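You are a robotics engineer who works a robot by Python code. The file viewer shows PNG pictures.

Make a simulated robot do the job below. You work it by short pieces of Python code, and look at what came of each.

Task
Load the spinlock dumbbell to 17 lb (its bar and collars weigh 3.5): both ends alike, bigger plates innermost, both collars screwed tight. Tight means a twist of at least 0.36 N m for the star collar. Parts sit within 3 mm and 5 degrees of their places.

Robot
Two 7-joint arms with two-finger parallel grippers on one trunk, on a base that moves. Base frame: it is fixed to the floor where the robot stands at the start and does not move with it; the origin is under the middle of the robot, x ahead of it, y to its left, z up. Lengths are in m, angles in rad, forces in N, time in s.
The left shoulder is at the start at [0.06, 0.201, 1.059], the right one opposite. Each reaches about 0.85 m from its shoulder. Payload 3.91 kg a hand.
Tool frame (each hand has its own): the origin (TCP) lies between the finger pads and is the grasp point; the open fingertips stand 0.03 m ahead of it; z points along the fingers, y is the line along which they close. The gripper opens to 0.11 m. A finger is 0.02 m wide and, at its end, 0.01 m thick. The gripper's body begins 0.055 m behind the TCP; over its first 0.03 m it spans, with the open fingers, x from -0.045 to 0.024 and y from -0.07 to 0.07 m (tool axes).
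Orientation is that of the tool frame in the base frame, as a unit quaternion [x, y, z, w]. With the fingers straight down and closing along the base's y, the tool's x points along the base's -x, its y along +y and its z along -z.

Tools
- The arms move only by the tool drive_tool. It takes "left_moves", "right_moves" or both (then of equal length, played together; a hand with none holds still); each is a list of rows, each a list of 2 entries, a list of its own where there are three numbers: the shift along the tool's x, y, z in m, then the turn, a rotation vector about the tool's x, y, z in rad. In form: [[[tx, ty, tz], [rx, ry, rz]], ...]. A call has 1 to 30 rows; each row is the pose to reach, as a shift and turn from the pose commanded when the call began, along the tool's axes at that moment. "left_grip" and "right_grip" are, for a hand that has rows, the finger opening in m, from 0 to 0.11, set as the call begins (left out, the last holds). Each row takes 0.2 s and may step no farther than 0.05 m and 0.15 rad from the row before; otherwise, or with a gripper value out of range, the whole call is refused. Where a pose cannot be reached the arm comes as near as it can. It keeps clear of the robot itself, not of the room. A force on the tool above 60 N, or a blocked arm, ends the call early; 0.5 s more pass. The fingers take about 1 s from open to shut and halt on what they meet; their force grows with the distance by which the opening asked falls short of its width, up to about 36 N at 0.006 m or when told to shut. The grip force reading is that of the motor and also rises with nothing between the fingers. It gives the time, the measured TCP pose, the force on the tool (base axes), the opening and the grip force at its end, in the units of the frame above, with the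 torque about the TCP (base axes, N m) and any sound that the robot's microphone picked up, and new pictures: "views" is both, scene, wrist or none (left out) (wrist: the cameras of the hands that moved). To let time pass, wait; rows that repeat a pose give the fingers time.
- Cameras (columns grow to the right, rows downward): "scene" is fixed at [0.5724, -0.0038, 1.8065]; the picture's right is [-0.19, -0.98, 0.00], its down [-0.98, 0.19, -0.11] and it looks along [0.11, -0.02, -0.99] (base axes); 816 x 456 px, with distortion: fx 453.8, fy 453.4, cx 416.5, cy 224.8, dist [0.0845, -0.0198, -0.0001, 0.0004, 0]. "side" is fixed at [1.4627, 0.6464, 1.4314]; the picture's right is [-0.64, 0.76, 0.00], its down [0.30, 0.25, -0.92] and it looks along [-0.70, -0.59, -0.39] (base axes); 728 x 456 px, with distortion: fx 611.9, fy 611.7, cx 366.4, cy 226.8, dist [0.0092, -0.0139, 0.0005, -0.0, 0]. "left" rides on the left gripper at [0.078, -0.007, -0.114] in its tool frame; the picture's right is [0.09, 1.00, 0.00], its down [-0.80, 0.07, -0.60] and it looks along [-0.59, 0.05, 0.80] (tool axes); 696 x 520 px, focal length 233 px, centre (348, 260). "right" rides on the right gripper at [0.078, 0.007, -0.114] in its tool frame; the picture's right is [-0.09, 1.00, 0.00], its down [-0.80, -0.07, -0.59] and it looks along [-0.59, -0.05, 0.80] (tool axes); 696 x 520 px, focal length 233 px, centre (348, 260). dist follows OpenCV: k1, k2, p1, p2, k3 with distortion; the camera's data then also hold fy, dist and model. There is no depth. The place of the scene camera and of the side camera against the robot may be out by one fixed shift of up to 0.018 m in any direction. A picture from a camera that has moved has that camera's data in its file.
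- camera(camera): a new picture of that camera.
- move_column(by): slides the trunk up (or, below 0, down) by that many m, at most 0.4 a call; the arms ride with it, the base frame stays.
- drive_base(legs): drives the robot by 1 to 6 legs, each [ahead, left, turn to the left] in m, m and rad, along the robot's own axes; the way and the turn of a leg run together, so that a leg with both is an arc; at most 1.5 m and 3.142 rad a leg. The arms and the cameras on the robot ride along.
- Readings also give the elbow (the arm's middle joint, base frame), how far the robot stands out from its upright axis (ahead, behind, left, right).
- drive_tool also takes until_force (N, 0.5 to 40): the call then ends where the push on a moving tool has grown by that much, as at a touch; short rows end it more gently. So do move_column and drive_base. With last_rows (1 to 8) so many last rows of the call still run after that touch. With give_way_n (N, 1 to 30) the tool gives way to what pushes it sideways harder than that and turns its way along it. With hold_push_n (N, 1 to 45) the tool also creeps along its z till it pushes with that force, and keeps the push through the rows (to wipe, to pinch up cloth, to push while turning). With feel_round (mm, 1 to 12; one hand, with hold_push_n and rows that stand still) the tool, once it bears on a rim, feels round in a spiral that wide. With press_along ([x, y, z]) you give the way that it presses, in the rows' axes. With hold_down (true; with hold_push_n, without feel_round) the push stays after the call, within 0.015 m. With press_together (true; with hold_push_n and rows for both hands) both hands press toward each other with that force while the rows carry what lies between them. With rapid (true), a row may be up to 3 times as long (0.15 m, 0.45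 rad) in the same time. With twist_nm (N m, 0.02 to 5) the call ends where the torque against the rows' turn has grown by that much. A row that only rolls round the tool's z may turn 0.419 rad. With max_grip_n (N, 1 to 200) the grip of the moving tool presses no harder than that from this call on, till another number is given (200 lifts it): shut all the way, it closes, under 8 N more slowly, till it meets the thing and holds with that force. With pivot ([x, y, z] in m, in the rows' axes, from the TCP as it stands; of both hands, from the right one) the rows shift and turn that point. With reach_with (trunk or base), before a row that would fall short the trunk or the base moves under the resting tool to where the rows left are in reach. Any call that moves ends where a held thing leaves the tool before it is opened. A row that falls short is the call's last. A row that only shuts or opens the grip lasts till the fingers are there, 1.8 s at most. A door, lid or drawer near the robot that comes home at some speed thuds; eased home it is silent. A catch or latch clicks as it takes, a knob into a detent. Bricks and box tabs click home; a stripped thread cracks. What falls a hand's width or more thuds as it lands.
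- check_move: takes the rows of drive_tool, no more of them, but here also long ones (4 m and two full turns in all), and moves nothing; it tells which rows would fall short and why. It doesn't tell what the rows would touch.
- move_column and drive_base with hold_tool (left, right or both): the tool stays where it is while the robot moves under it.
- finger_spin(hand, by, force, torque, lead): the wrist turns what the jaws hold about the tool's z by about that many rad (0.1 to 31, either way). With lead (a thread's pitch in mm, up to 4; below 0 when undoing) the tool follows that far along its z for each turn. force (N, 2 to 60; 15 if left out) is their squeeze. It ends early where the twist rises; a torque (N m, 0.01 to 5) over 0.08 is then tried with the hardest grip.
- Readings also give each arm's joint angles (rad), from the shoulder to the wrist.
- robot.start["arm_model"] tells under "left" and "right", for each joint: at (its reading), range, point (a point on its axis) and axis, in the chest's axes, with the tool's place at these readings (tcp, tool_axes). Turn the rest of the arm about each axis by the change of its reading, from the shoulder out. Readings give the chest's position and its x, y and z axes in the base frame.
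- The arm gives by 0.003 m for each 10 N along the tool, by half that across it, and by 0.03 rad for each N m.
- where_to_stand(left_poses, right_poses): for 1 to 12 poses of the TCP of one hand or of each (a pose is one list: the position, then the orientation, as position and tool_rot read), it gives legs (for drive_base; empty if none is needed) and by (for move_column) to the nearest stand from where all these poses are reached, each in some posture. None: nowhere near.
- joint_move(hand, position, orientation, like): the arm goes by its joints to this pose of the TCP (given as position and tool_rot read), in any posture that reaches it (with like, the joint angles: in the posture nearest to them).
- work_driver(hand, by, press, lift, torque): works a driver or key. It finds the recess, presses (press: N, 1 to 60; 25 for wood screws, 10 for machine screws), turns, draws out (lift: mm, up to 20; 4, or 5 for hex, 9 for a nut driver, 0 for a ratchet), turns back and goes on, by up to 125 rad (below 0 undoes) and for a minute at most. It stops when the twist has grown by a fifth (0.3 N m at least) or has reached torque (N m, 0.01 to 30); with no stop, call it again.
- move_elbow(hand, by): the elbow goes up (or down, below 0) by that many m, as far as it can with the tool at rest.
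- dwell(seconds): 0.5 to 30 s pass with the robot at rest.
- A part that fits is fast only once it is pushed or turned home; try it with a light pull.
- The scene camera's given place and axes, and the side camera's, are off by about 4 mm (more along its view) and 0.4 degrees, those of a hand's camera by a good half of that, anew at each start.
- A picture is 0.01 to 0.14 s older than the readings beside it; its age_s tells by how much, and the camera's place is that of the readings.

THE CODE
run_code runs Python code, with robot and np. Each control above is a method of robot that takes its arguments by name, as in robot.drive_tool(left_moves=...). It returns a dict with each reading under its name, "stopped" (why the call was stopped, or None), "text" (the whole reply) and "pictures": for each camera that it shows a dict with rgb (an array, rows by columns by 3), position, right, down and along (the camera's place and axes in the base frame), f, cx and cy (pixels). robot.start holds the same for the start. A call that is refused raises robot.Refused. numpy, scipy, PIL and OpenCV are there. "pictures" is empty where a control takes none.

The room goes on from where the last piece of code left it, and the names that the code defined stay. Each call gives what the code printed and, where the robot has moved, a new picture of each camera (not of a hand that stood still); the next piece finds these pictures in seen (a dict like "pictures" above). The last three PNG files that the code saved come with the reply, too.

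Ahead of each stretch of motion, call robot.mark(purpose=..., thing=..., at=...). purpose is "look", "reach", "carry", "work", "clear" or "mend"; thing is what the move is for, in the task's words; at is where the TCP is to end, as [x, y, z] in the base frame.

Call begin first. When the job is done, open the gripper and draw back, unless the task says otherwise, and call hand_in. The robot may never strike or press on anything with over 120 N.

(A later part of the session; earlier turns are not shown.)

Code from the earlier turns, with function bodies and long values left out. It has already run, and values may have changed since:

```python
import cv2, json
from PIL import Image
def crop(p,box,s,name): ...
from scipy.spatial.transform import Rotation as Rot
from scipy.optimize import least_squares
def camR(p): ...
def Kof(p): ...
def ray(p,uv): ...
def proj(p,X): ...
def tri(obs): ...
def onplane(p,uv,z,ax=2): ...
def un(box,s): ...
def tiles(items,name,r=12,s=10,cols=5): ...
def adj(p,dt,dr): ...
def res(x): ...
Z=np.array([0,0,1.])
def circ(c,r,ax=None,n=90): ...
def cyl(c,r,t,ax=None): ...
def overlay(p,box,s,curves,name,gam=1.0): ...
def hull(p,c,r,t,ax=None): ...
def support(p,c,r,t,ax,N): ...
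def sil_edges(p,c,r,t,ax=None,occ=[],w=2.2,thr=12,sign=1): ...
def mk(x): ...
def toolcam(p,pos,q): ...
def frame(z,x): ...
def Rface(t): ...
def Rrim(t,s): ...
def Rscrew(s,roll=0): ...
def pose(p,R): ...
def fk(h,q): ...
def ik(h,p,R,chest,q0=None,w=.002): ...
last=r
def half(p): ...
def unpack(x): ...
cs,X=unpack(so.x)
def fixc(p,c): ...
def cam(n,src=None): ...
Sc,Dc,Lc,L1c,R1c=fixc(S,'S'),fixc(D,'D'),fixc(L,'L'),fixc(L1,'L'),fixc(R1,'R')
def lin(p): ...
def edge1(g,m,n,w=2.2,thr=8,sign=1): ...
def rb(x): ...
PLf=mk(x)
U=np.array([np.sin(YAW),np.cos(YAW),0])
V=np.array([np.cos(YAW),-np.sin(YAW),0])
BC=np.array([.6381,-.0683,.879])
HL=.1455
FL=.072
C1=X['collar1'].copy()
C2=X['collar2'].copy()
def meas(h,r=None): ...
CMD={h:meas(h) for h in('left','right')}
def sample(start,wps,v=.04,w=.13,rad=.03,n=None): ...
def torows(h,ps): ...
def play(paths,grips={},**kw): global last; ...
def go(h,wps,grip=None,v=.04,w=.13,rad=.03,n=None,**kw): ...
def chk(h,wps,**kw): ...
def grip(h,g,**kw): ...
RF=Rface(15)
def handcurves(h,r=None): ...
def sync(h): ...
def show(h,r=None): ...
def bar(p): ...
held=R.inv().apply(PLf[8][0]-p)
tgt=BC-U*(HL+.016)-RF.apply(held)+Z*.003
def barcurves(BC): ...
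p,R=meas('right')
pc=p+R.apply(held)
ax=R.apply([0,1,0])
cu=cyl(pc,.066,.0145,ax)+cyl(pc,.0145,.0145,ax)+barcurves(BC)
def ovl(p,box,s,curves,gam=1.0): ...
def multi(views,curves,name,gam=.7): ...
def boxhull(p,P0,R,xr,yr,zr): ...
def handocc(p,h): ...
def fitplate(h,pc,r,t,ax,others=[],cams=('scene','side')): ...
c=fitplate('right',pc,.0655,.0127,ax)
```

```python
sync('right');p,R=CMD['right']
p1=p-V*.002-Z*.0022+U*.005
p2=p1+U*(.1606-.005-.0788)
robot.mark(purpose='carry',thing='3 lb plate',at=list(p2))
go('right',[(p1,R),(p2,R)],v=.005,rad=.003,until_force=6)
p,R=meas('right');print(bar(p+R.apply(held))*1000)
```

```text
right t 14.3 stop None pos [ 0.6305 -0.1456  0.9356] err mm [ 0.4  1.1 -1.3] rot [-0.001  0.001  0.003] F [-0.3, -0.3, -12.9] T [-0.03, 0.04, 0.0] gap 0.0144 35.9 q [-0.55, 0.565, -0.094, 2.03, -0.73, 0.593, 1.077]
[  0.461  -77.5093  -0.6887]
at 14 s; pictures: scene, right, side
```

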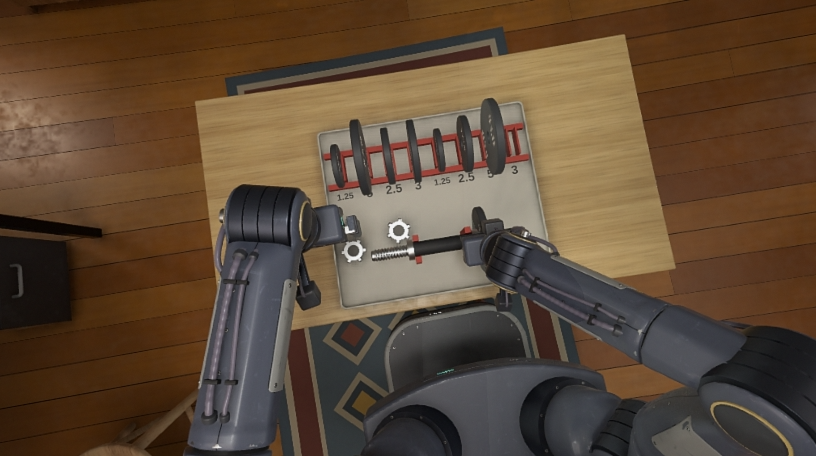

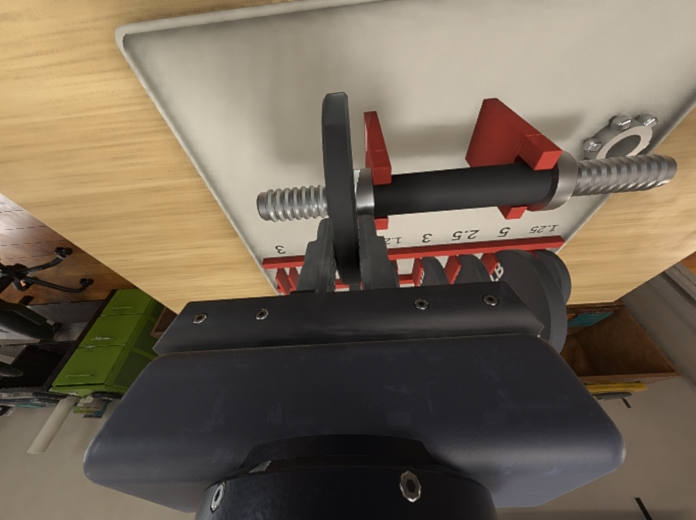

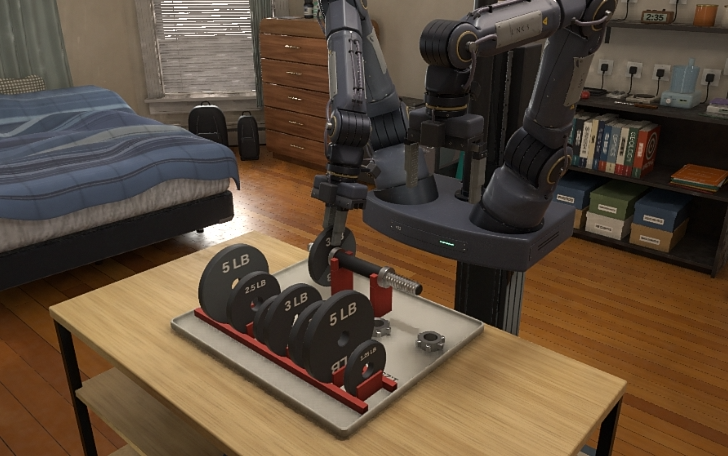

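```python
R4=seen['right'];r4=last
overlay(half(R4),(240,80,696,260),3,barcurves(BC)+[circ(C2,.013,Z),circ(C2,.021,Z)],'a.png',.7)
crop(R4,(310,150,410,250),9,'b.png')
overlay(cam('scene'),(335,205,525,275),7,barcurves(BC)+[circ(C2,.013,Z),circ(C2,.021,Z),circ(C1,.013,Z),circ(C1,.021,Z)],'c.png',.9)
Lb=un((225,95),9)
for Cc,uvs in((C2,[(505,372),(622,490),(590,630),(455,655),(337,537),(362,388)]),(C1,[(987,265),(1137,290),(1187,455),(1088,572),(952,548),(893,400)])):
    for uv in uvs:
        d=onplane(L1c,Lb(*uv),.803)-Cc;print(round(np.hypot(*d[:2]),4),round(np.degrees(np.arctan2(d[1],d[0])),1))
```

```text
0.0253 165.1
0.0276 103.5
0.0275 45.1
0.0275 -15.0
0.0283 -76.1
0.0277 -134.5
0.0266 -154.8
0.0274 145.5
0.0277 83.3
0.0276 23.3
0.0279 -33.1
0.0273 -92.0
at 14 s; pictures: a.png, b.png, c.png
```

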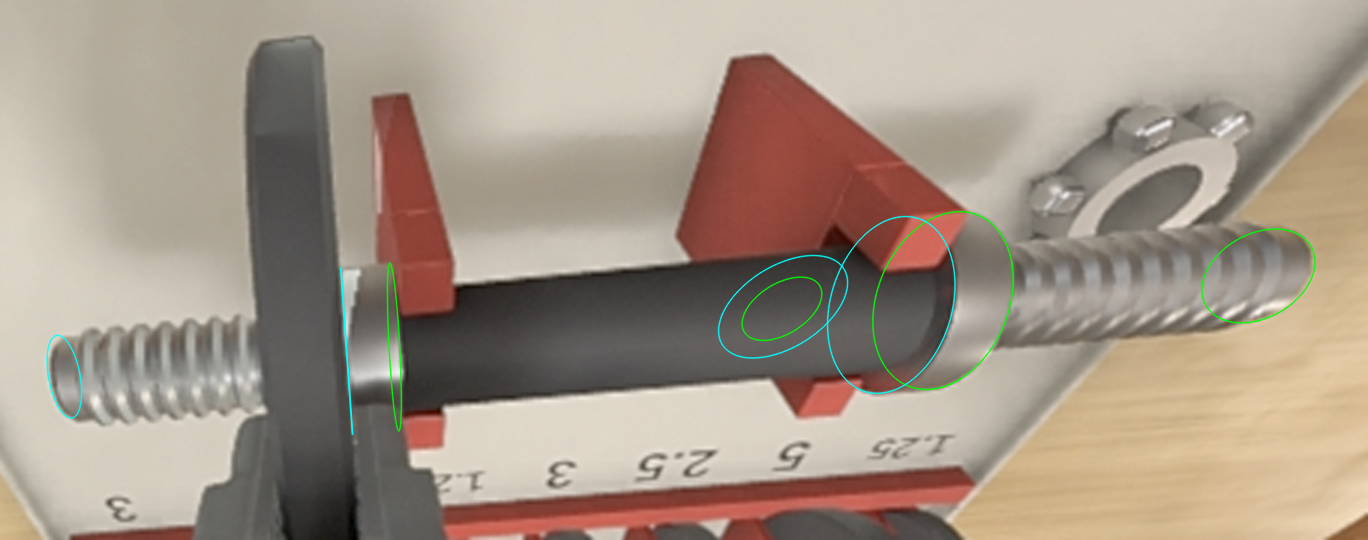

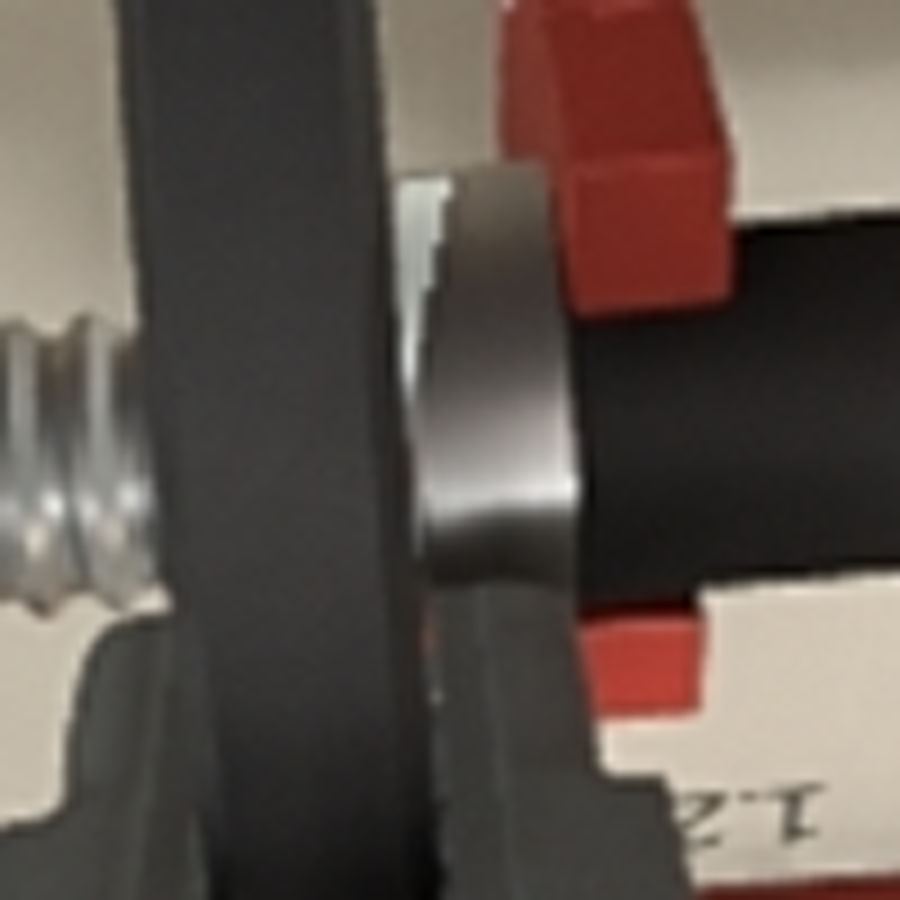

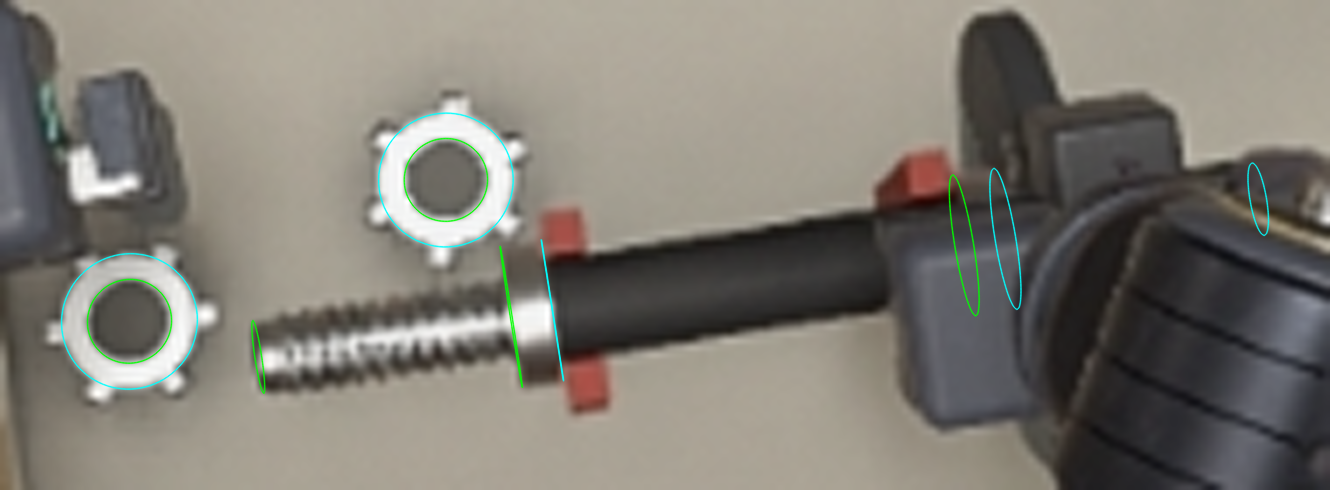

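```python
sync('right');p,R=CMD['right']
robot.mark(purpose='clear',thing='3 lb plate',at=list(p+Z*.06))
play({'right':[(p-Z*.001,R)]*3},{'right':.072})
RC2=Rot.from_rotvec([0,0,np.radians(9)])*frame(-Z,[-1,0,0])
gC2=np.array([C2[0]+.0005,C2[1],.8225])
sync('right');sync('left');p,R=CMD['right']
print(last['right_finger_gap'])
if last['right_finger_gap']>.03:
    wr=[(p+Z*.065,R),(np.array([gC2[0],gC2[1],.985]),RC2),(gC2+Z*.04,RC2)]
    pr=sample(CMD['right'],wr,v=.03)
    pl_=sample(CMD['left'],[(np.array([.70,.235,1.10]),RF)],n=6);pl_+=[pl_[-1]]*(len(pr)-6)
    print(robot.check_move(left_moves=torows('left',pl_),right_moves=torows('right',pr))['text'])
    robot.mark(purpose='reach',thing='star collar',at=list(gC2))
    play({'right':pr,'left':pl_},{'left':.036})
```

```text
right t 15.3 stop None pos [ 0.6307 -0.1466  0.9351] err mm [ 0.2 -1.   0.5] rot [ 0.001 -0.003  0.001] F [-0.4, 0.7, -0.2] T [0.01, 0.0, 0.03] gap 0.0722 0.1 q [-0.555, 0.569, -0.101, 2.033, -0.74, 0.583, 1.087]
    {'left_mean force': [0.38, 0.28, -0.05], 'right_mean force': [0.12, -0.07, -0.01]}
0.0722
every row is in reach
right t 19.2 stop None pos [0.6896 0.0173 0.861 ] err mm [-1.3  0.6 -1.5] rot [-0.004 -0.004  0.003] F [0.2, 0.7, 0.2] T [-0.01, 0.02, 0.01] gap 0.0722 0.0 q [-0.553, 1.14, 0.073, 1.314, -0.452, 0.941, 0.75]
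left t 19.2 stop None pos [0.6991 0.2343 1.0983] err mm [-0.9 -0.7 -1.7] rot [-0.002 -0.003 -0.003] F [0.2, -0.9, 0.2] T [0.0, 0.0, -0.02] gap 0.0354 0.0 q [0.017, 0.213, -0.072, 1.581, -0.332, 1.066, -0.045]
at 19 s; pictures: scene, right, left, side
```

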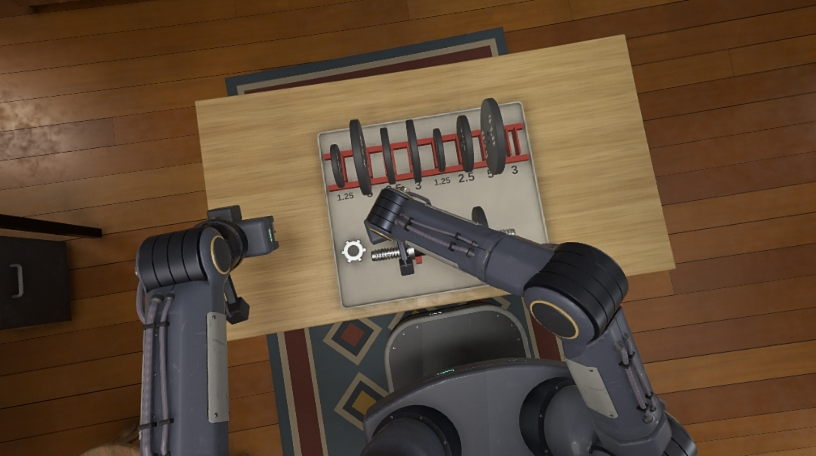

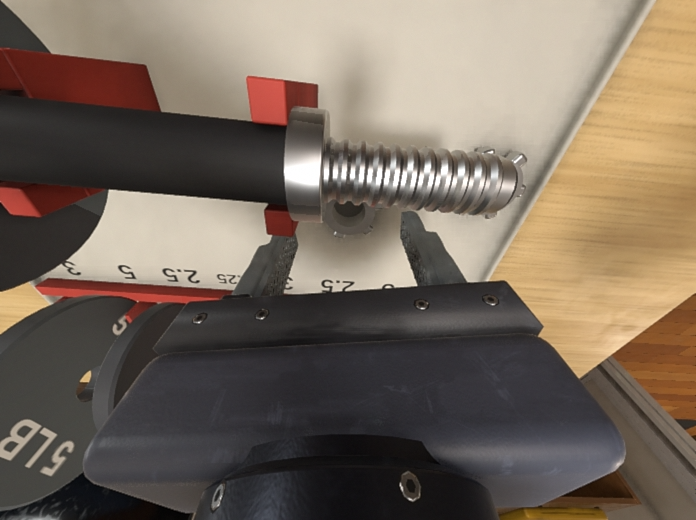

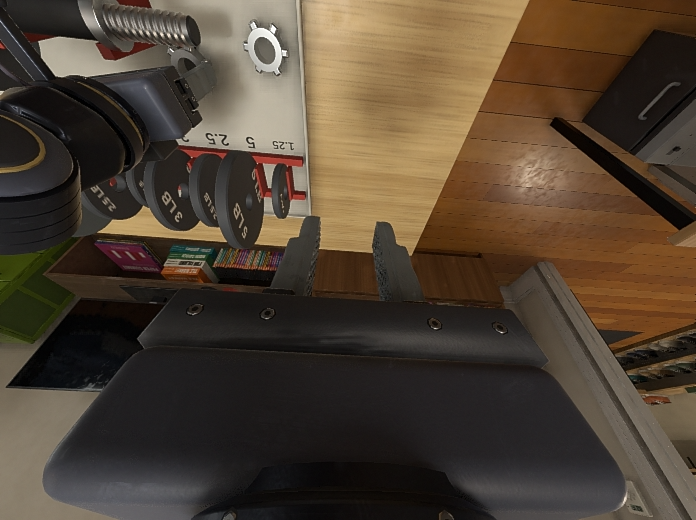

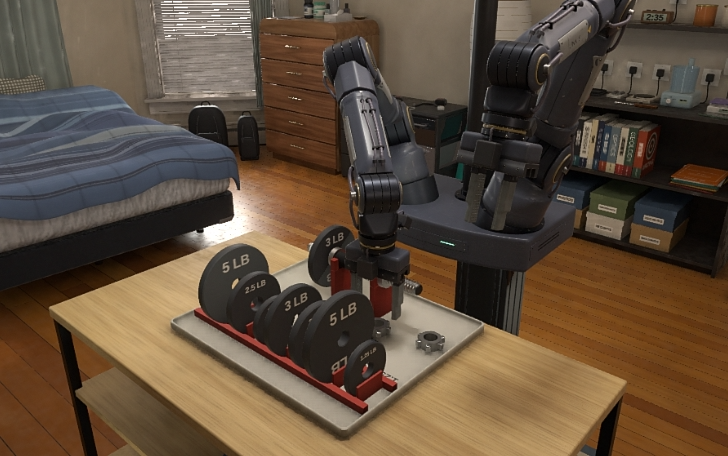

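```python
R5=seen['right'];L5=seen['left'];r5=last
cu=barcurves(BC)+[circ(C2,.013,Z),circ(C2,.021,Z),circ(C1,.013,Z),circ(C1,.021,Z),circ(C1-Z*.018,.021,Z)]+[X[n][None] for n in X if n.startswith('post')]
overlay(half(R5),(230,60,550,270),4,cu,'a.png',.8)
overlay(cam('left'),(70,0,310,170),5,cu+handcurves('right'),'b.png',.7)
overlay(cam('side'),(330,240,460,360),8,cu+handcurves('right'),'c.png',.7)
print(R5['position'],toolcam(R5,meas('right')[0],last['right_tool_rot'])['position'])
```

```text
[0.6112 0.0108 0.9754] [ 0.078   0.0056 -0.1147]
at 19 s; pictures: a.png, b.png, c.png
```

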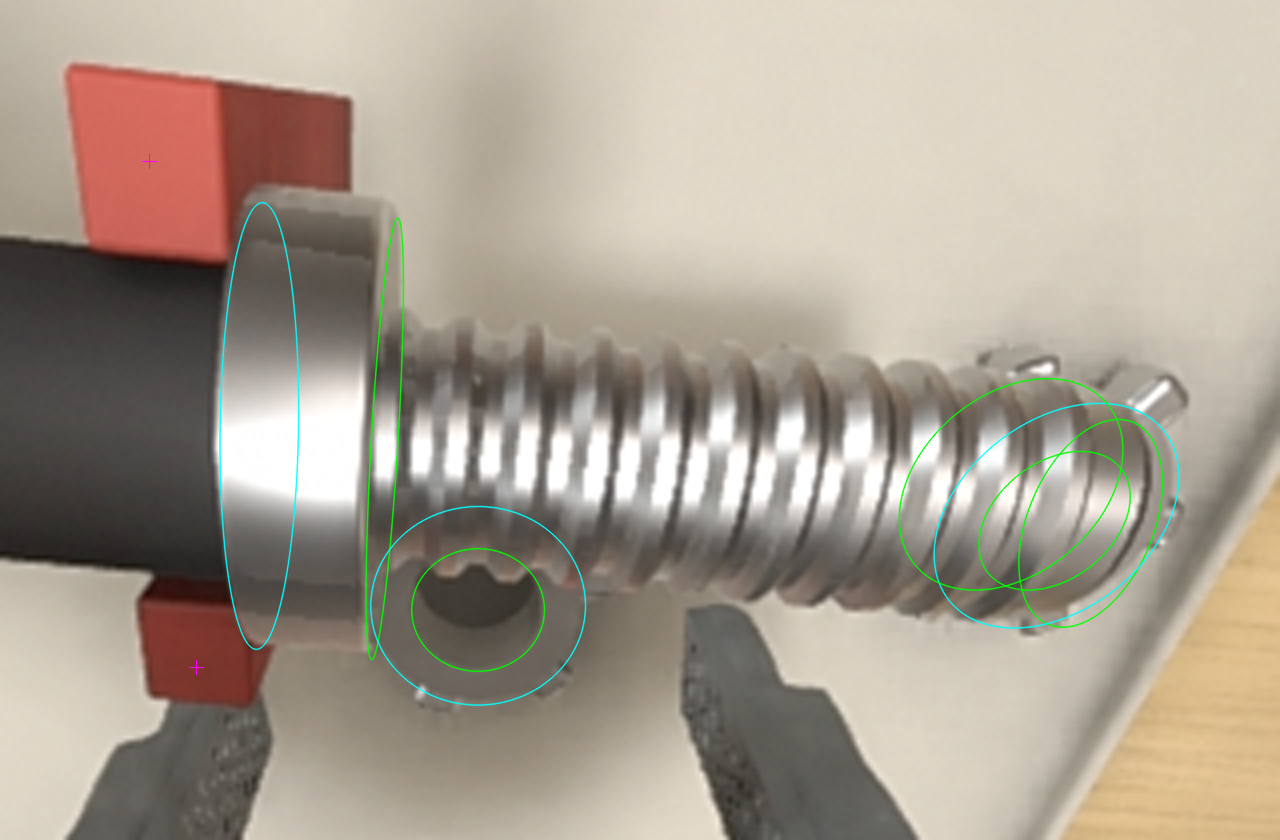

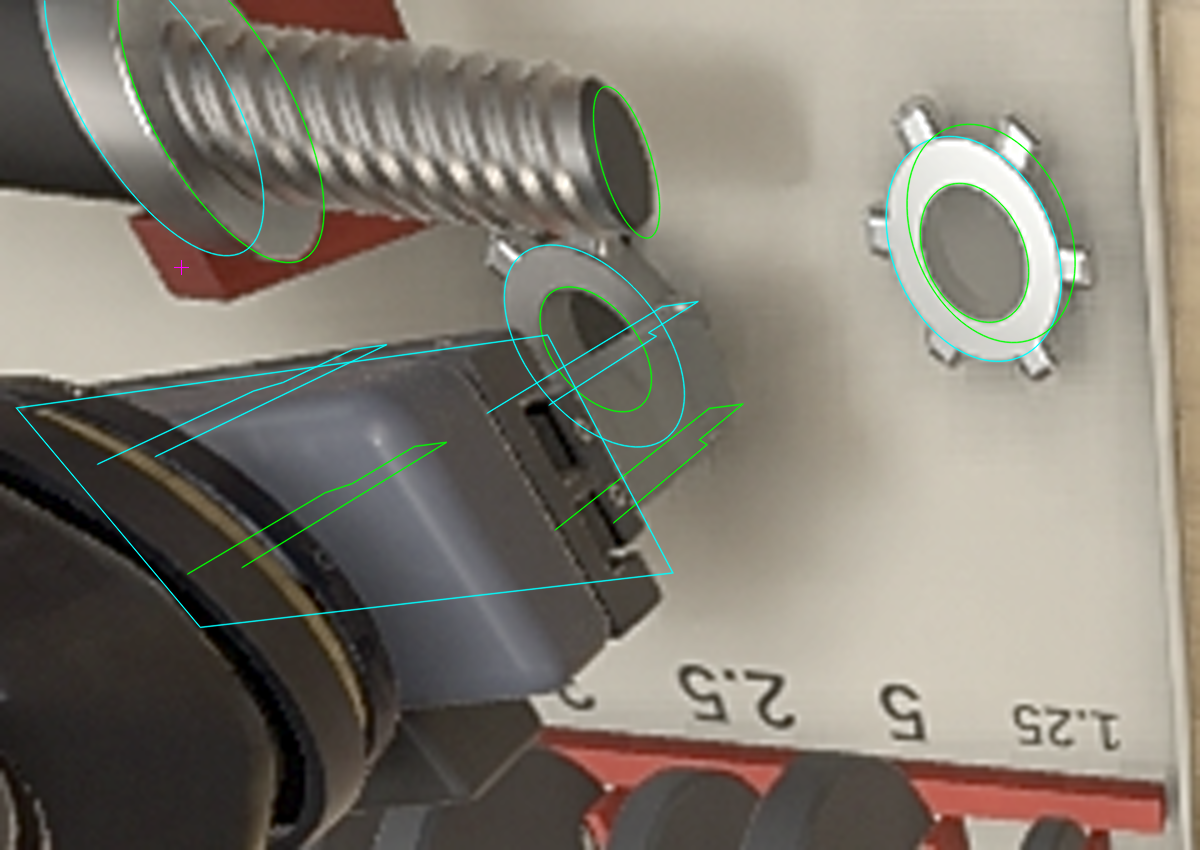

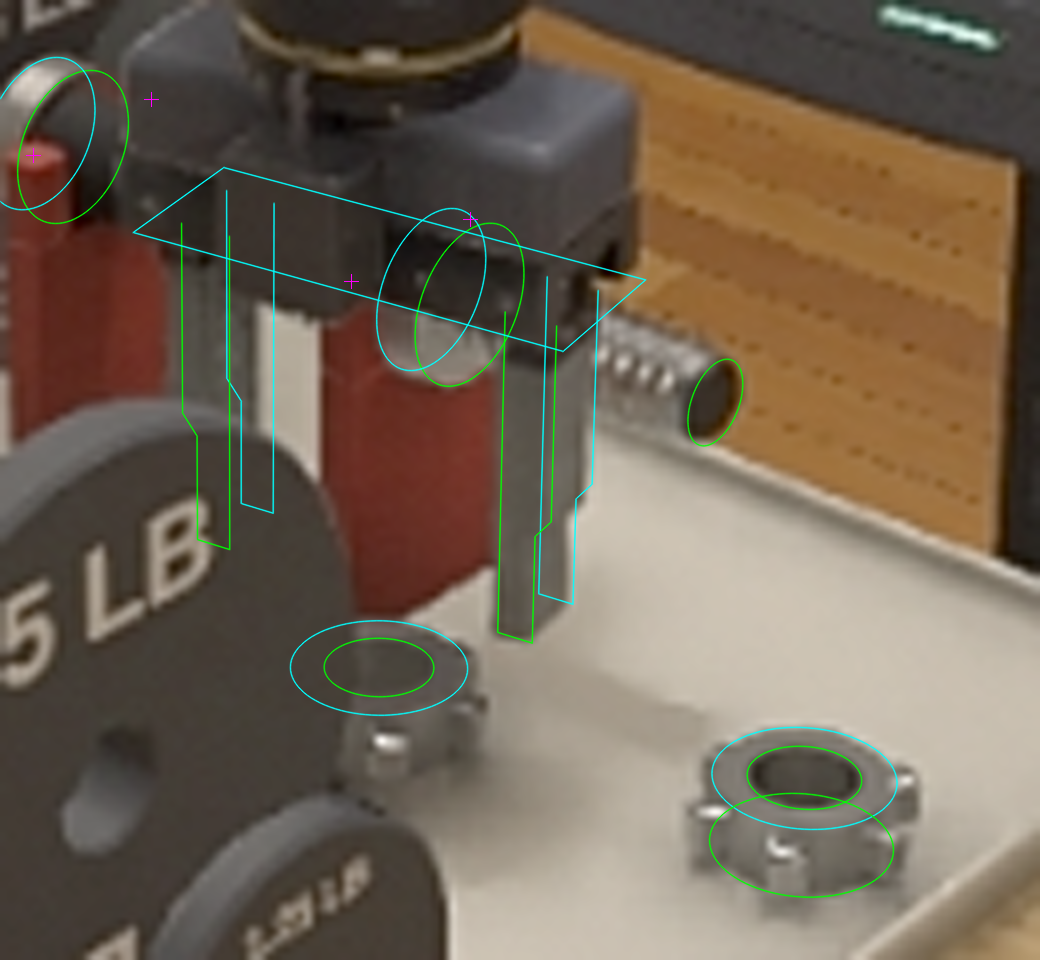

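```python
CMD['right']=meas('right')
go('right',[(gC2+Z*.03+[.0003,0,0],RC2),(gC2+[.0003,0,0],RC2)],v=.005,until_force=5)
if not last['stopped']:grip('right',0.0)
print(meas('right')[1].apply([0,0,1]))
```

```text
right t 22.2 stop None pos [0.6902 0.0156 0.8245] err mm [-1.  -1.1  2. ] rot [ 0.006  0.004 -0.007] F [-0.5, -0.2, 0.7] T [0.03, -0.01, 0.0] gap 0.0722 0.1 q [-0.52, 1.21, 0.079, 1.306, -0.48, 0.878, 0.764]
right t 23.4 stop None pos [0.6918 0.0141 0.8255] err mm [ 0.6 -2.6  3. ] rot [ 0.    -0.002 -0.007] F [-0.2, 0.0, 0.5] T [0.0, 0.0, 0.03] gap 0.0001 27.8 q [-0.525, 1.211, 0.075, 1.306, -0.483, 0.876, 0.77]
    {'left_mean force': [-0.07, 0.24, 0.14], 'right_mean force': [0.1, -0.01, 0.26]}
[ 0.002   0.0002 -1.    ]
at 23 s; pictures: scene, right, side
```

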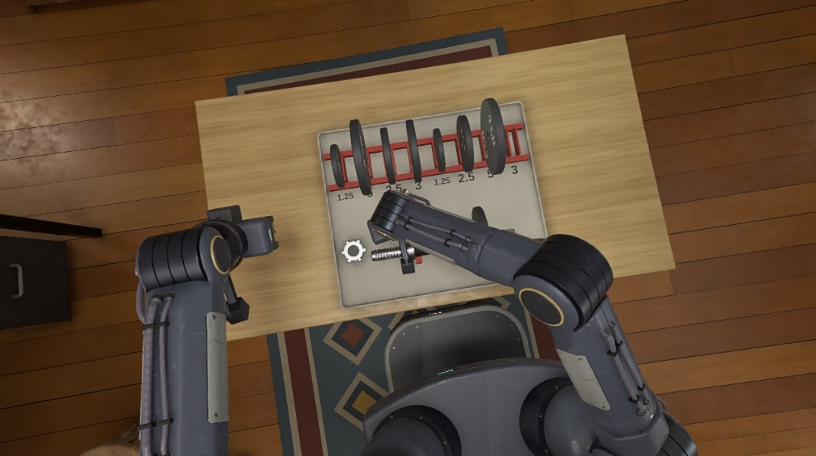

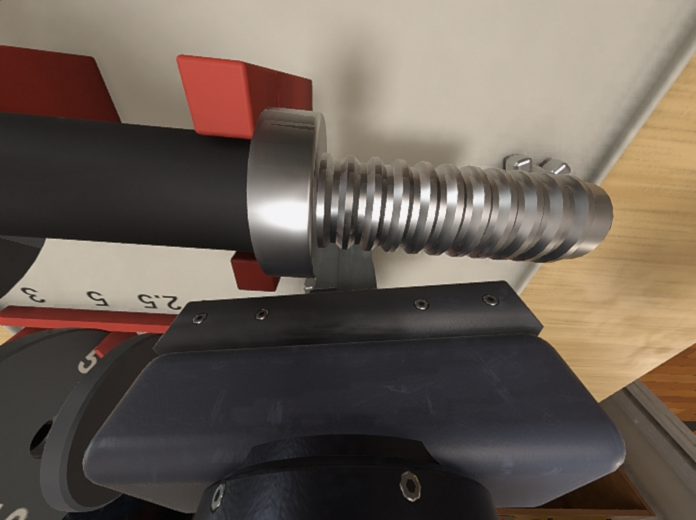

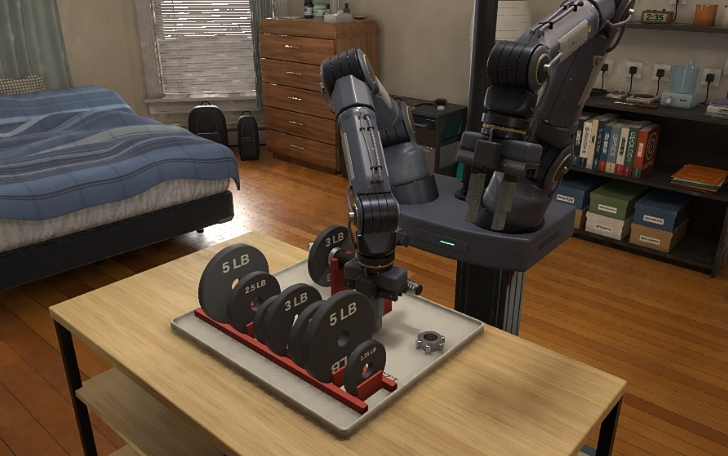

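```python
print(last['text'])
lf=robot.camera(camera='left')['pictures']['left']
cu=[circ(C2,.013,Z),circ(C2,.021,Z)]
overlay(fixc(lf,'L'),(0,0,330,220),4,cu,'a.png',.6)
overlay(cam('side'),(310,230,490,370),7,cu,'b.png',.6)
overlay(cam('scene'),(320,160,560,315),5,cu,'c.png',.6)
```

```text
t: 23.4
left_position: [0.6991, 0.2344, 1.0983]
left_tool_rot: [0.015, 0.991, -0.003, 0.132]
left_wrist_force: [0.7, 0.2, -0.5]
left_mean force: [-0.07, 0.24, 0.14]
left_ft_torque: [-0.02, -0.01, -0.02]
left_finger_gap: 0.0354
left_grip_force: 0.1
left_joint angles: [0.019, 0.213, -0.072, 1.581, -0.332, 1.065, -0.045]
left_elbow: [0.3402, 0.2303, 1.3692]
right_position: [0.6918, 0.0141, 0.8255]
right_tool_rot: [-0.075, 0.997, 0.0, 0.001]
right_wrist_force: [-0.2, 0.0, 0.5]
right_mean force: [0.1, -0.01, 0.26]
right_ft_torque: [0.0, 0.0, 0.03]
right_finger_gap: 0.0001
right_grip_force: 27.8
right_joint angles: [-0.525, 1.211, 0.075, 1.306, -0.483, 0.876, 0.77]
right_elbow: [0.5415, -0.1763, 1.2253]
right joints allow a turn about the tool's z of: [3.142, -4.014]
trunk travel left (down, up): [-0.503, 0.087]
robot x, y, heading: [0.2119, -0.0859, -0.001]
stands out: [0.538, 0.287, 0.377, 0.295]
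chest position: [0.2122, -0.084, 1.0625]
chest axes: [[1.0, 0.0031, -0.0021], [-0.0031, 1.0, -0.0011], [0.0021, 0.0011, 1.0]]
at 23 s; pictures: a.png, b.png, c.png
```

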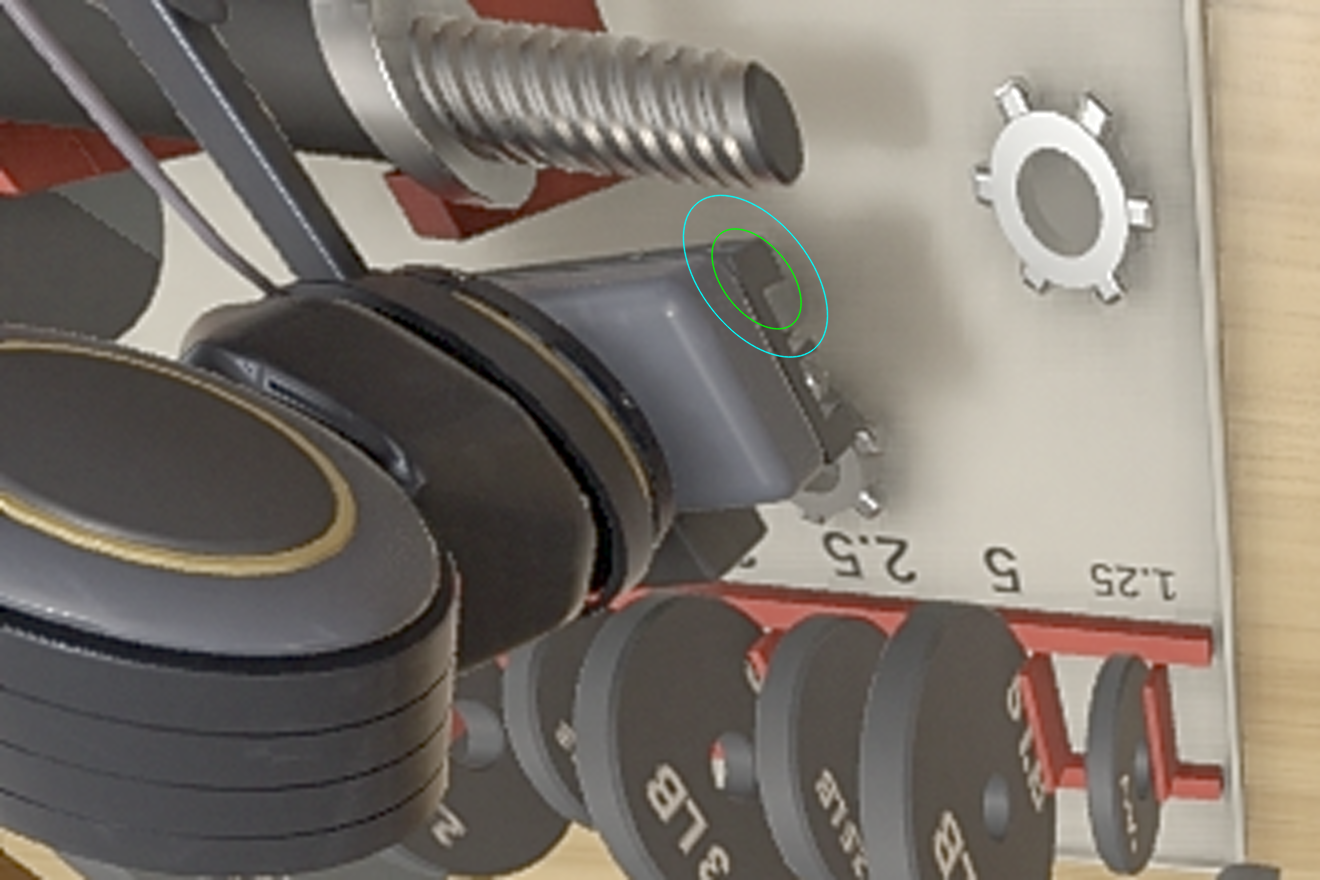

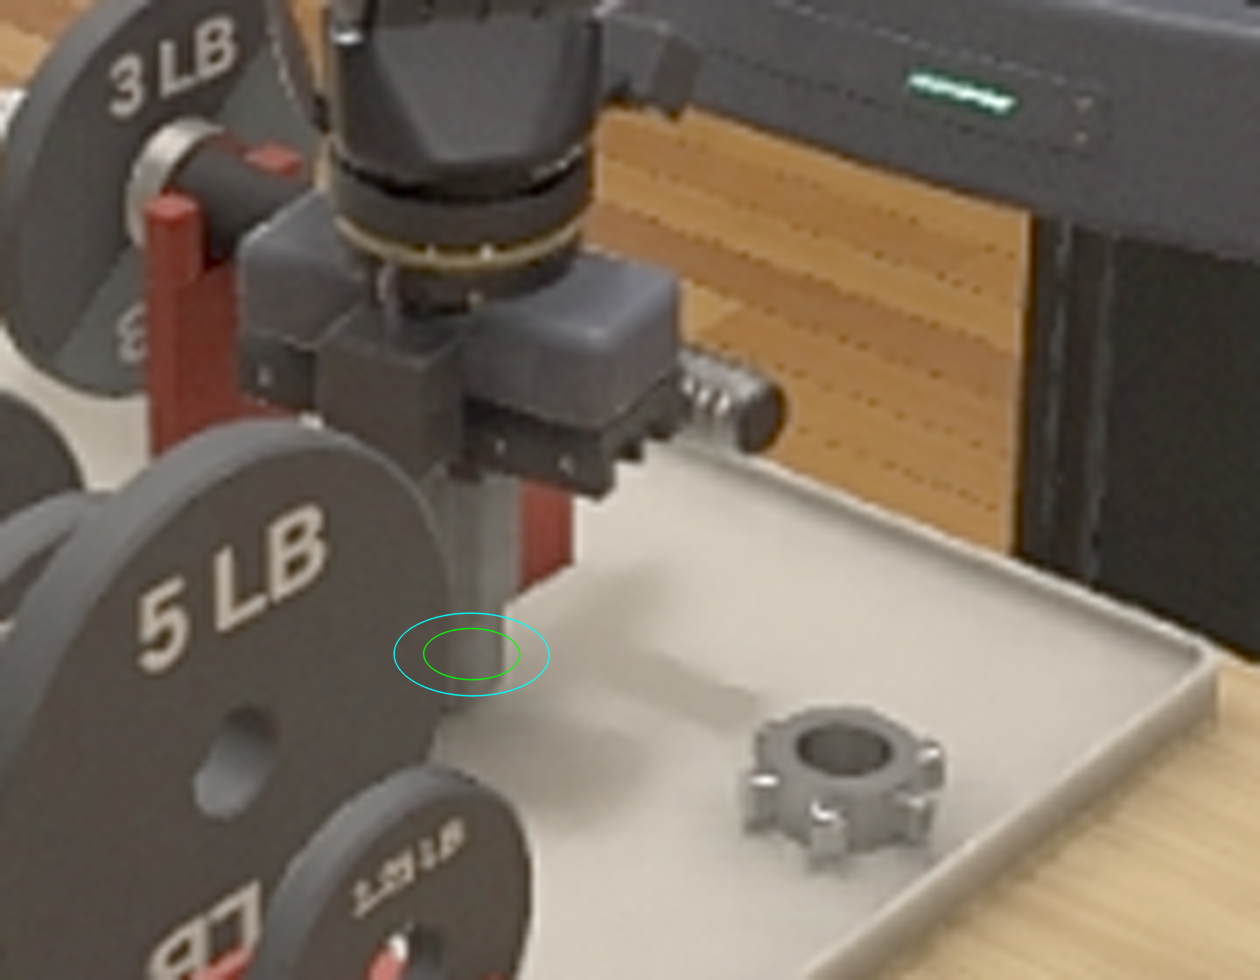

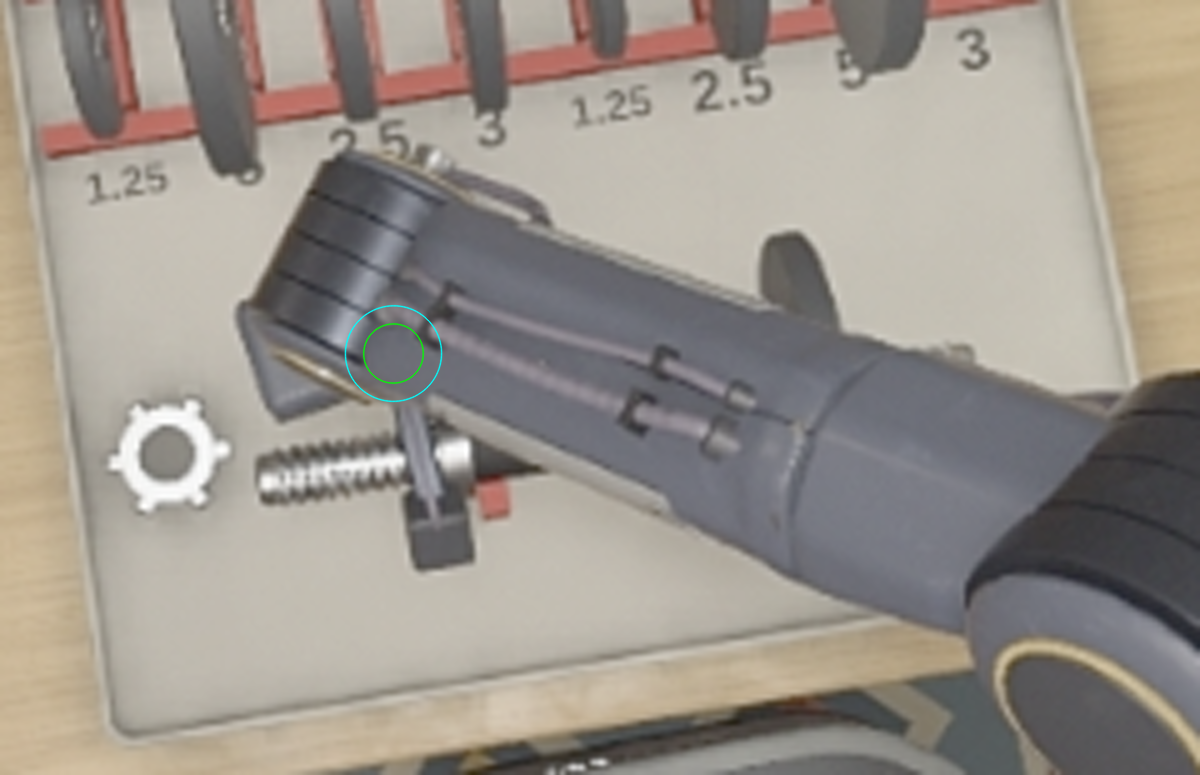

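```python
lc=fixc(lf,'L');Q=un((0,0),4)
for uv in[(1011,93),(1097,108),(1142,213),(1111,290),(1036,286),(982,186)]:
    d=onplane(lc,Q(*uv),.803)-C1;print(round(np.hypot(*d[:2]),4),round(np.degrees(np.arctan2(d[1],d[0])),1))
pts=np.array([onplane(lc,Q(*uv),.803) for uv in[(866,438),(870,503),(812,516)]]);print(pts)
s=least_squares(lambda x:np.ravel([x[:2]+.0245*np.array([np.cos(x[2]-k*np.pi/3),np.sin(x[2]-k*np.pi/3)])-pts[k,:2] for k in range(3)]),[.745,0,1.2]);print(s.x,np.degrees(s.x[2]),s.fun)
def collarcurves(c,R):
    out=[c+R.apply(circ([0,0,0],.013,Z)),c+R.apply(circ([0,0,0],.021,Z))]
    for k in range(6):out.append(c+(R*Rot.from_rotvec([0,0,k*np.pi/3])).apply([[.021,.003,-.003],[.0278,.003,-.003],[.0278,-.003,-.003],[.021,-.003,-.003]]))
    return out
C2=np.r_[s.x[:2],.807];a2=s.x[2]
overlay(lc,(170,10,300,150),8,collarcurves(C2,Rot.from_rotvec(Z*a2))+collarcurves(C1,Rot.from_rotvec(Z*np.radians(25.4))),'a.png',.6)
crop(lf,(190,90,235,140),20,'b.png')
```

```text
0.0252 -156.7
0.026 145.5
0.0245 86.4
0.0244 27.0
0.0261 -31.6
0.0245 -94.4
[[0.7369 0.0329 0.803 ]
 [0.7599 0.0257 0.803 ]
 [0.7663 0.0007 0.803 ]]
[0.7424 0.0086 1.7951] 102.85374105192935 [ 0.0001 -0.0004  0.0005 -0.0004 -0.0005  0.0007]
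at 23 s; pictures: a.png, b.png
```

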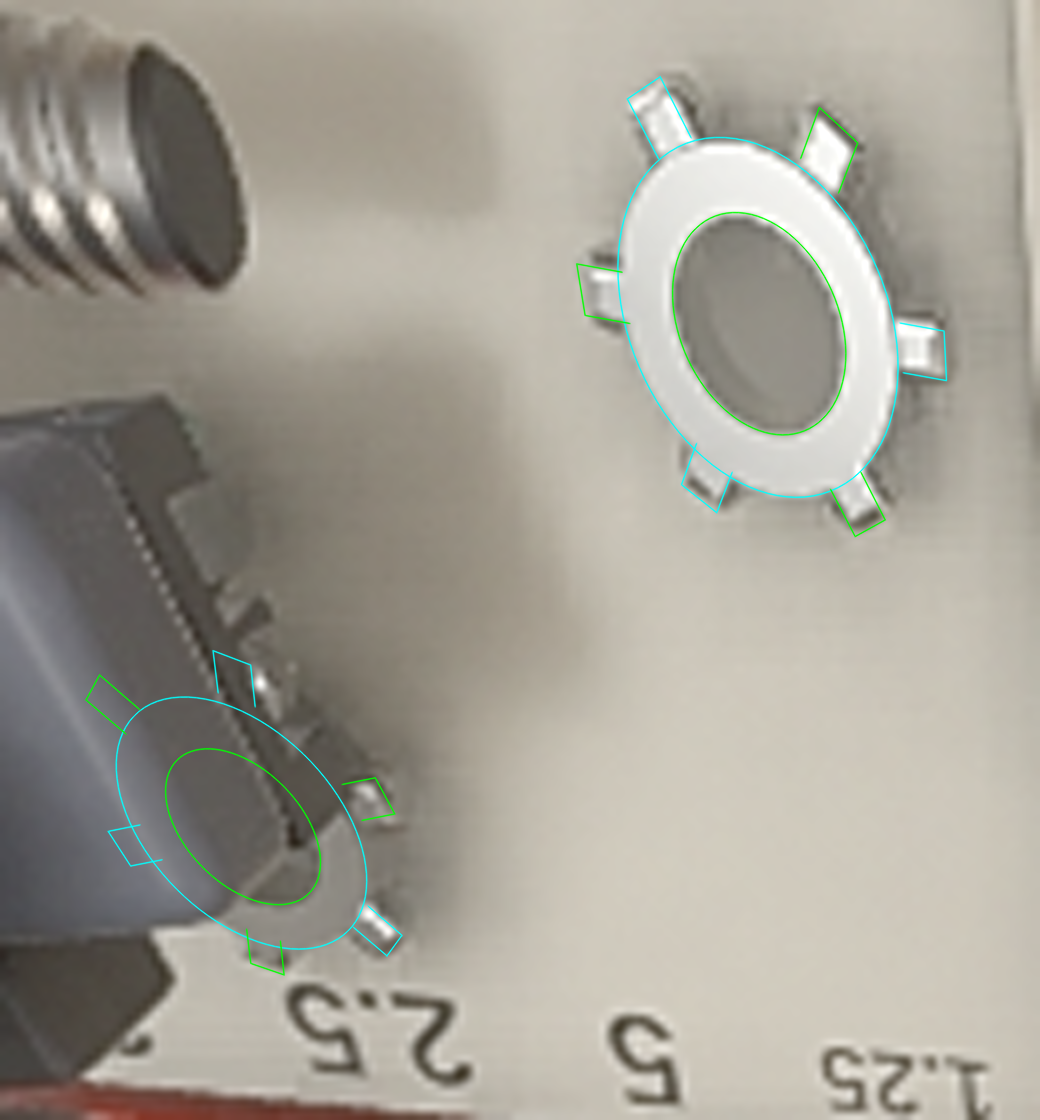

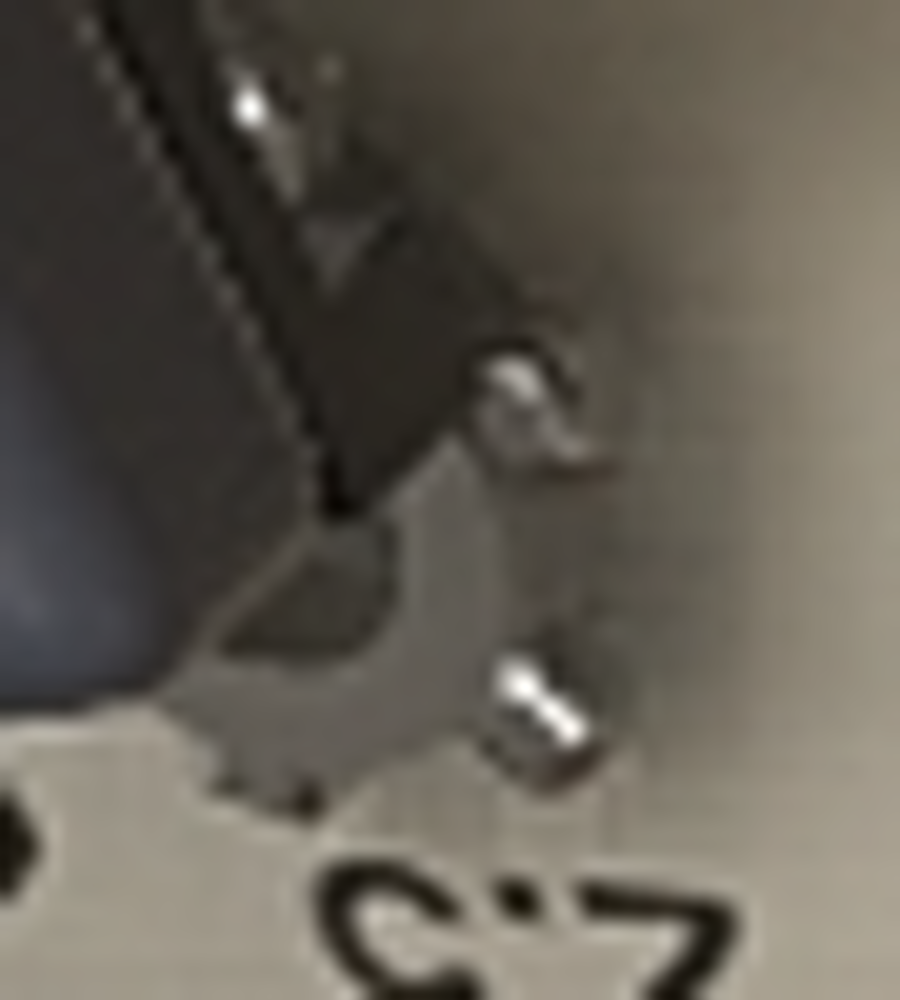

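```python
def boxpts(xr,yr,zr,d=.003):
    g=[np.linspace(a,b,max(2,int(abs(b-a)/d)+1)) for a,b in(xr,yr,zr)];M=np.array(np.meshgrid(*g,indexing='ij'));m=np.ones(M.shape[1:],bool);m[1:-1,1:-1,1:-1]=False;return M[:,m].T
def handpts(g):
    g=g/2
    return {'rail':boxpts((-.02,.02),(-.055,.055),(-.075,-.055)),'house':boxpts((-.024,.024),(-.055,.055),(-.1,-.073)),'box':boxpts((-.045,-.02),(-.017,.017),(-.095,-.058)),
    'wrist':np.vstack([circ([0,0,z],.04,Z,60) for z in np.arange(-.2,-.099,.005)]),'cam':boxpts((.072,.108),(-.022,.022),(-.145,-.105)),
    'fing':np.vstack([boxpts((-.01,.01),(s*g,s*(g+.01)),(0,.03)) for s in(1,-1)]+[boxpts((-.01,.01),(s*g,s*(g+.015)),(-.07,0)) for s in(1,-1)])}
def dcyl(Pn,c,r,t):
    d=Pn-c;a=abs(d@U)-t/2;b=np.linalg.norm(d-np.outer(d@U,U),axis=1)-r
    return (np.hypot(np.maximum(a,0),np.maximum(b,0))+np.minimum(np.maximum(a,b),0)).min()
OB={f'p{k}':(v[0],v[1]+.0003,v[2]+.0017) for k,v in PLf.items() if k!=8}
OB.update(bar=(BC,.0127,2*HL),handle=(BC,.0145,.12),fl=(BC+U*.066,.021,.012),fr=(BC-U*.066,.021,.012),R3=(BC-U*.0795-Z*.002,.066,.0145))
def clear(p,R,g,n=3):
    o=sorted((round(dcyl(p+R.apply(v),*b)*1000,1),k,j) for k,v in handpts(g).items() for j,b in OB.items());return [(float(a),b,c) for a,b,c in o[:n]]
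Ry=lambda a:Rot.from_rotvec([0,0,np.radians(a)])*frame(-Z,[-1,0,0])
gC2=np.array([C2[0],C2[1],.821])
for a in(-17,38,43,48):print(a,clear(gC2,Ry(a),.07))
CMD['right']=(np.array([.6925,.0144,.8253]),Rot.from_rotvec([.002,.001,-.005])*RC2)
p,R=CMD['right']
wp=[(p+[.003,0,.045],R),(gC2+[-.02,0,.05],Ry(36)),(gC2+Z*.04,Ry(43))]
ps=sample(CMD['right'],wp,v=.02,rad=.02);cl=[clear(*q,.07,1)[0] for q in ps];print(cl)
if min(c[0] for c in cl)>5:
    robot.mark(purpose='mend',thing='star collar',at=list(gC2))
    play({'right':ps},{'right':.068})
```

```text
-17 [(-0.3, 'rail', 'p2'), (-0.0, 'house', 'p2'), (0.2, 'box', 'p3')]
38 [(3.8, 'rail', 'p4'), (5.3, 'box', 'p3'), (7.4, 'box', 'p2')]
43 [(3.9, 'rail', 'p4'), (7.6, 'box', 'p2'), (7.8, 'fing', 'p4')]
48 [(3.3, 'rail', 'p4'), (7.1, 'fing', 'p4'), (7.1, 'rail', 'p3')]
[(12.2, 'rail', 'bar'), (21.7, 'rail', 'bar'), (24.3, 'fing', 'bar'), (24.1, 'fing', 'bar'), (26.4, 'fing', 'bar'), (27.9, 'fing', 'p4'), (17.0, 'fing', 'p4'), (11.8, 'fing', 'p4'), (7.8, 'fing', 'p4')]
right t 25.5 stop None pos [0.7426 0.011  0.8582] err mm [ 0.2  2.4 -2.8] rot [-0.003  0.003  0.001] F [0.8, 0.4, -0.6] T [0.03, 0.0, -0.02] gap 0.068 0.0 q [-0.428, 1.239, 0.209, 1.093, -0.576, 1.084, 0.112]
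at 26 s; pictures: scene, right, side
```

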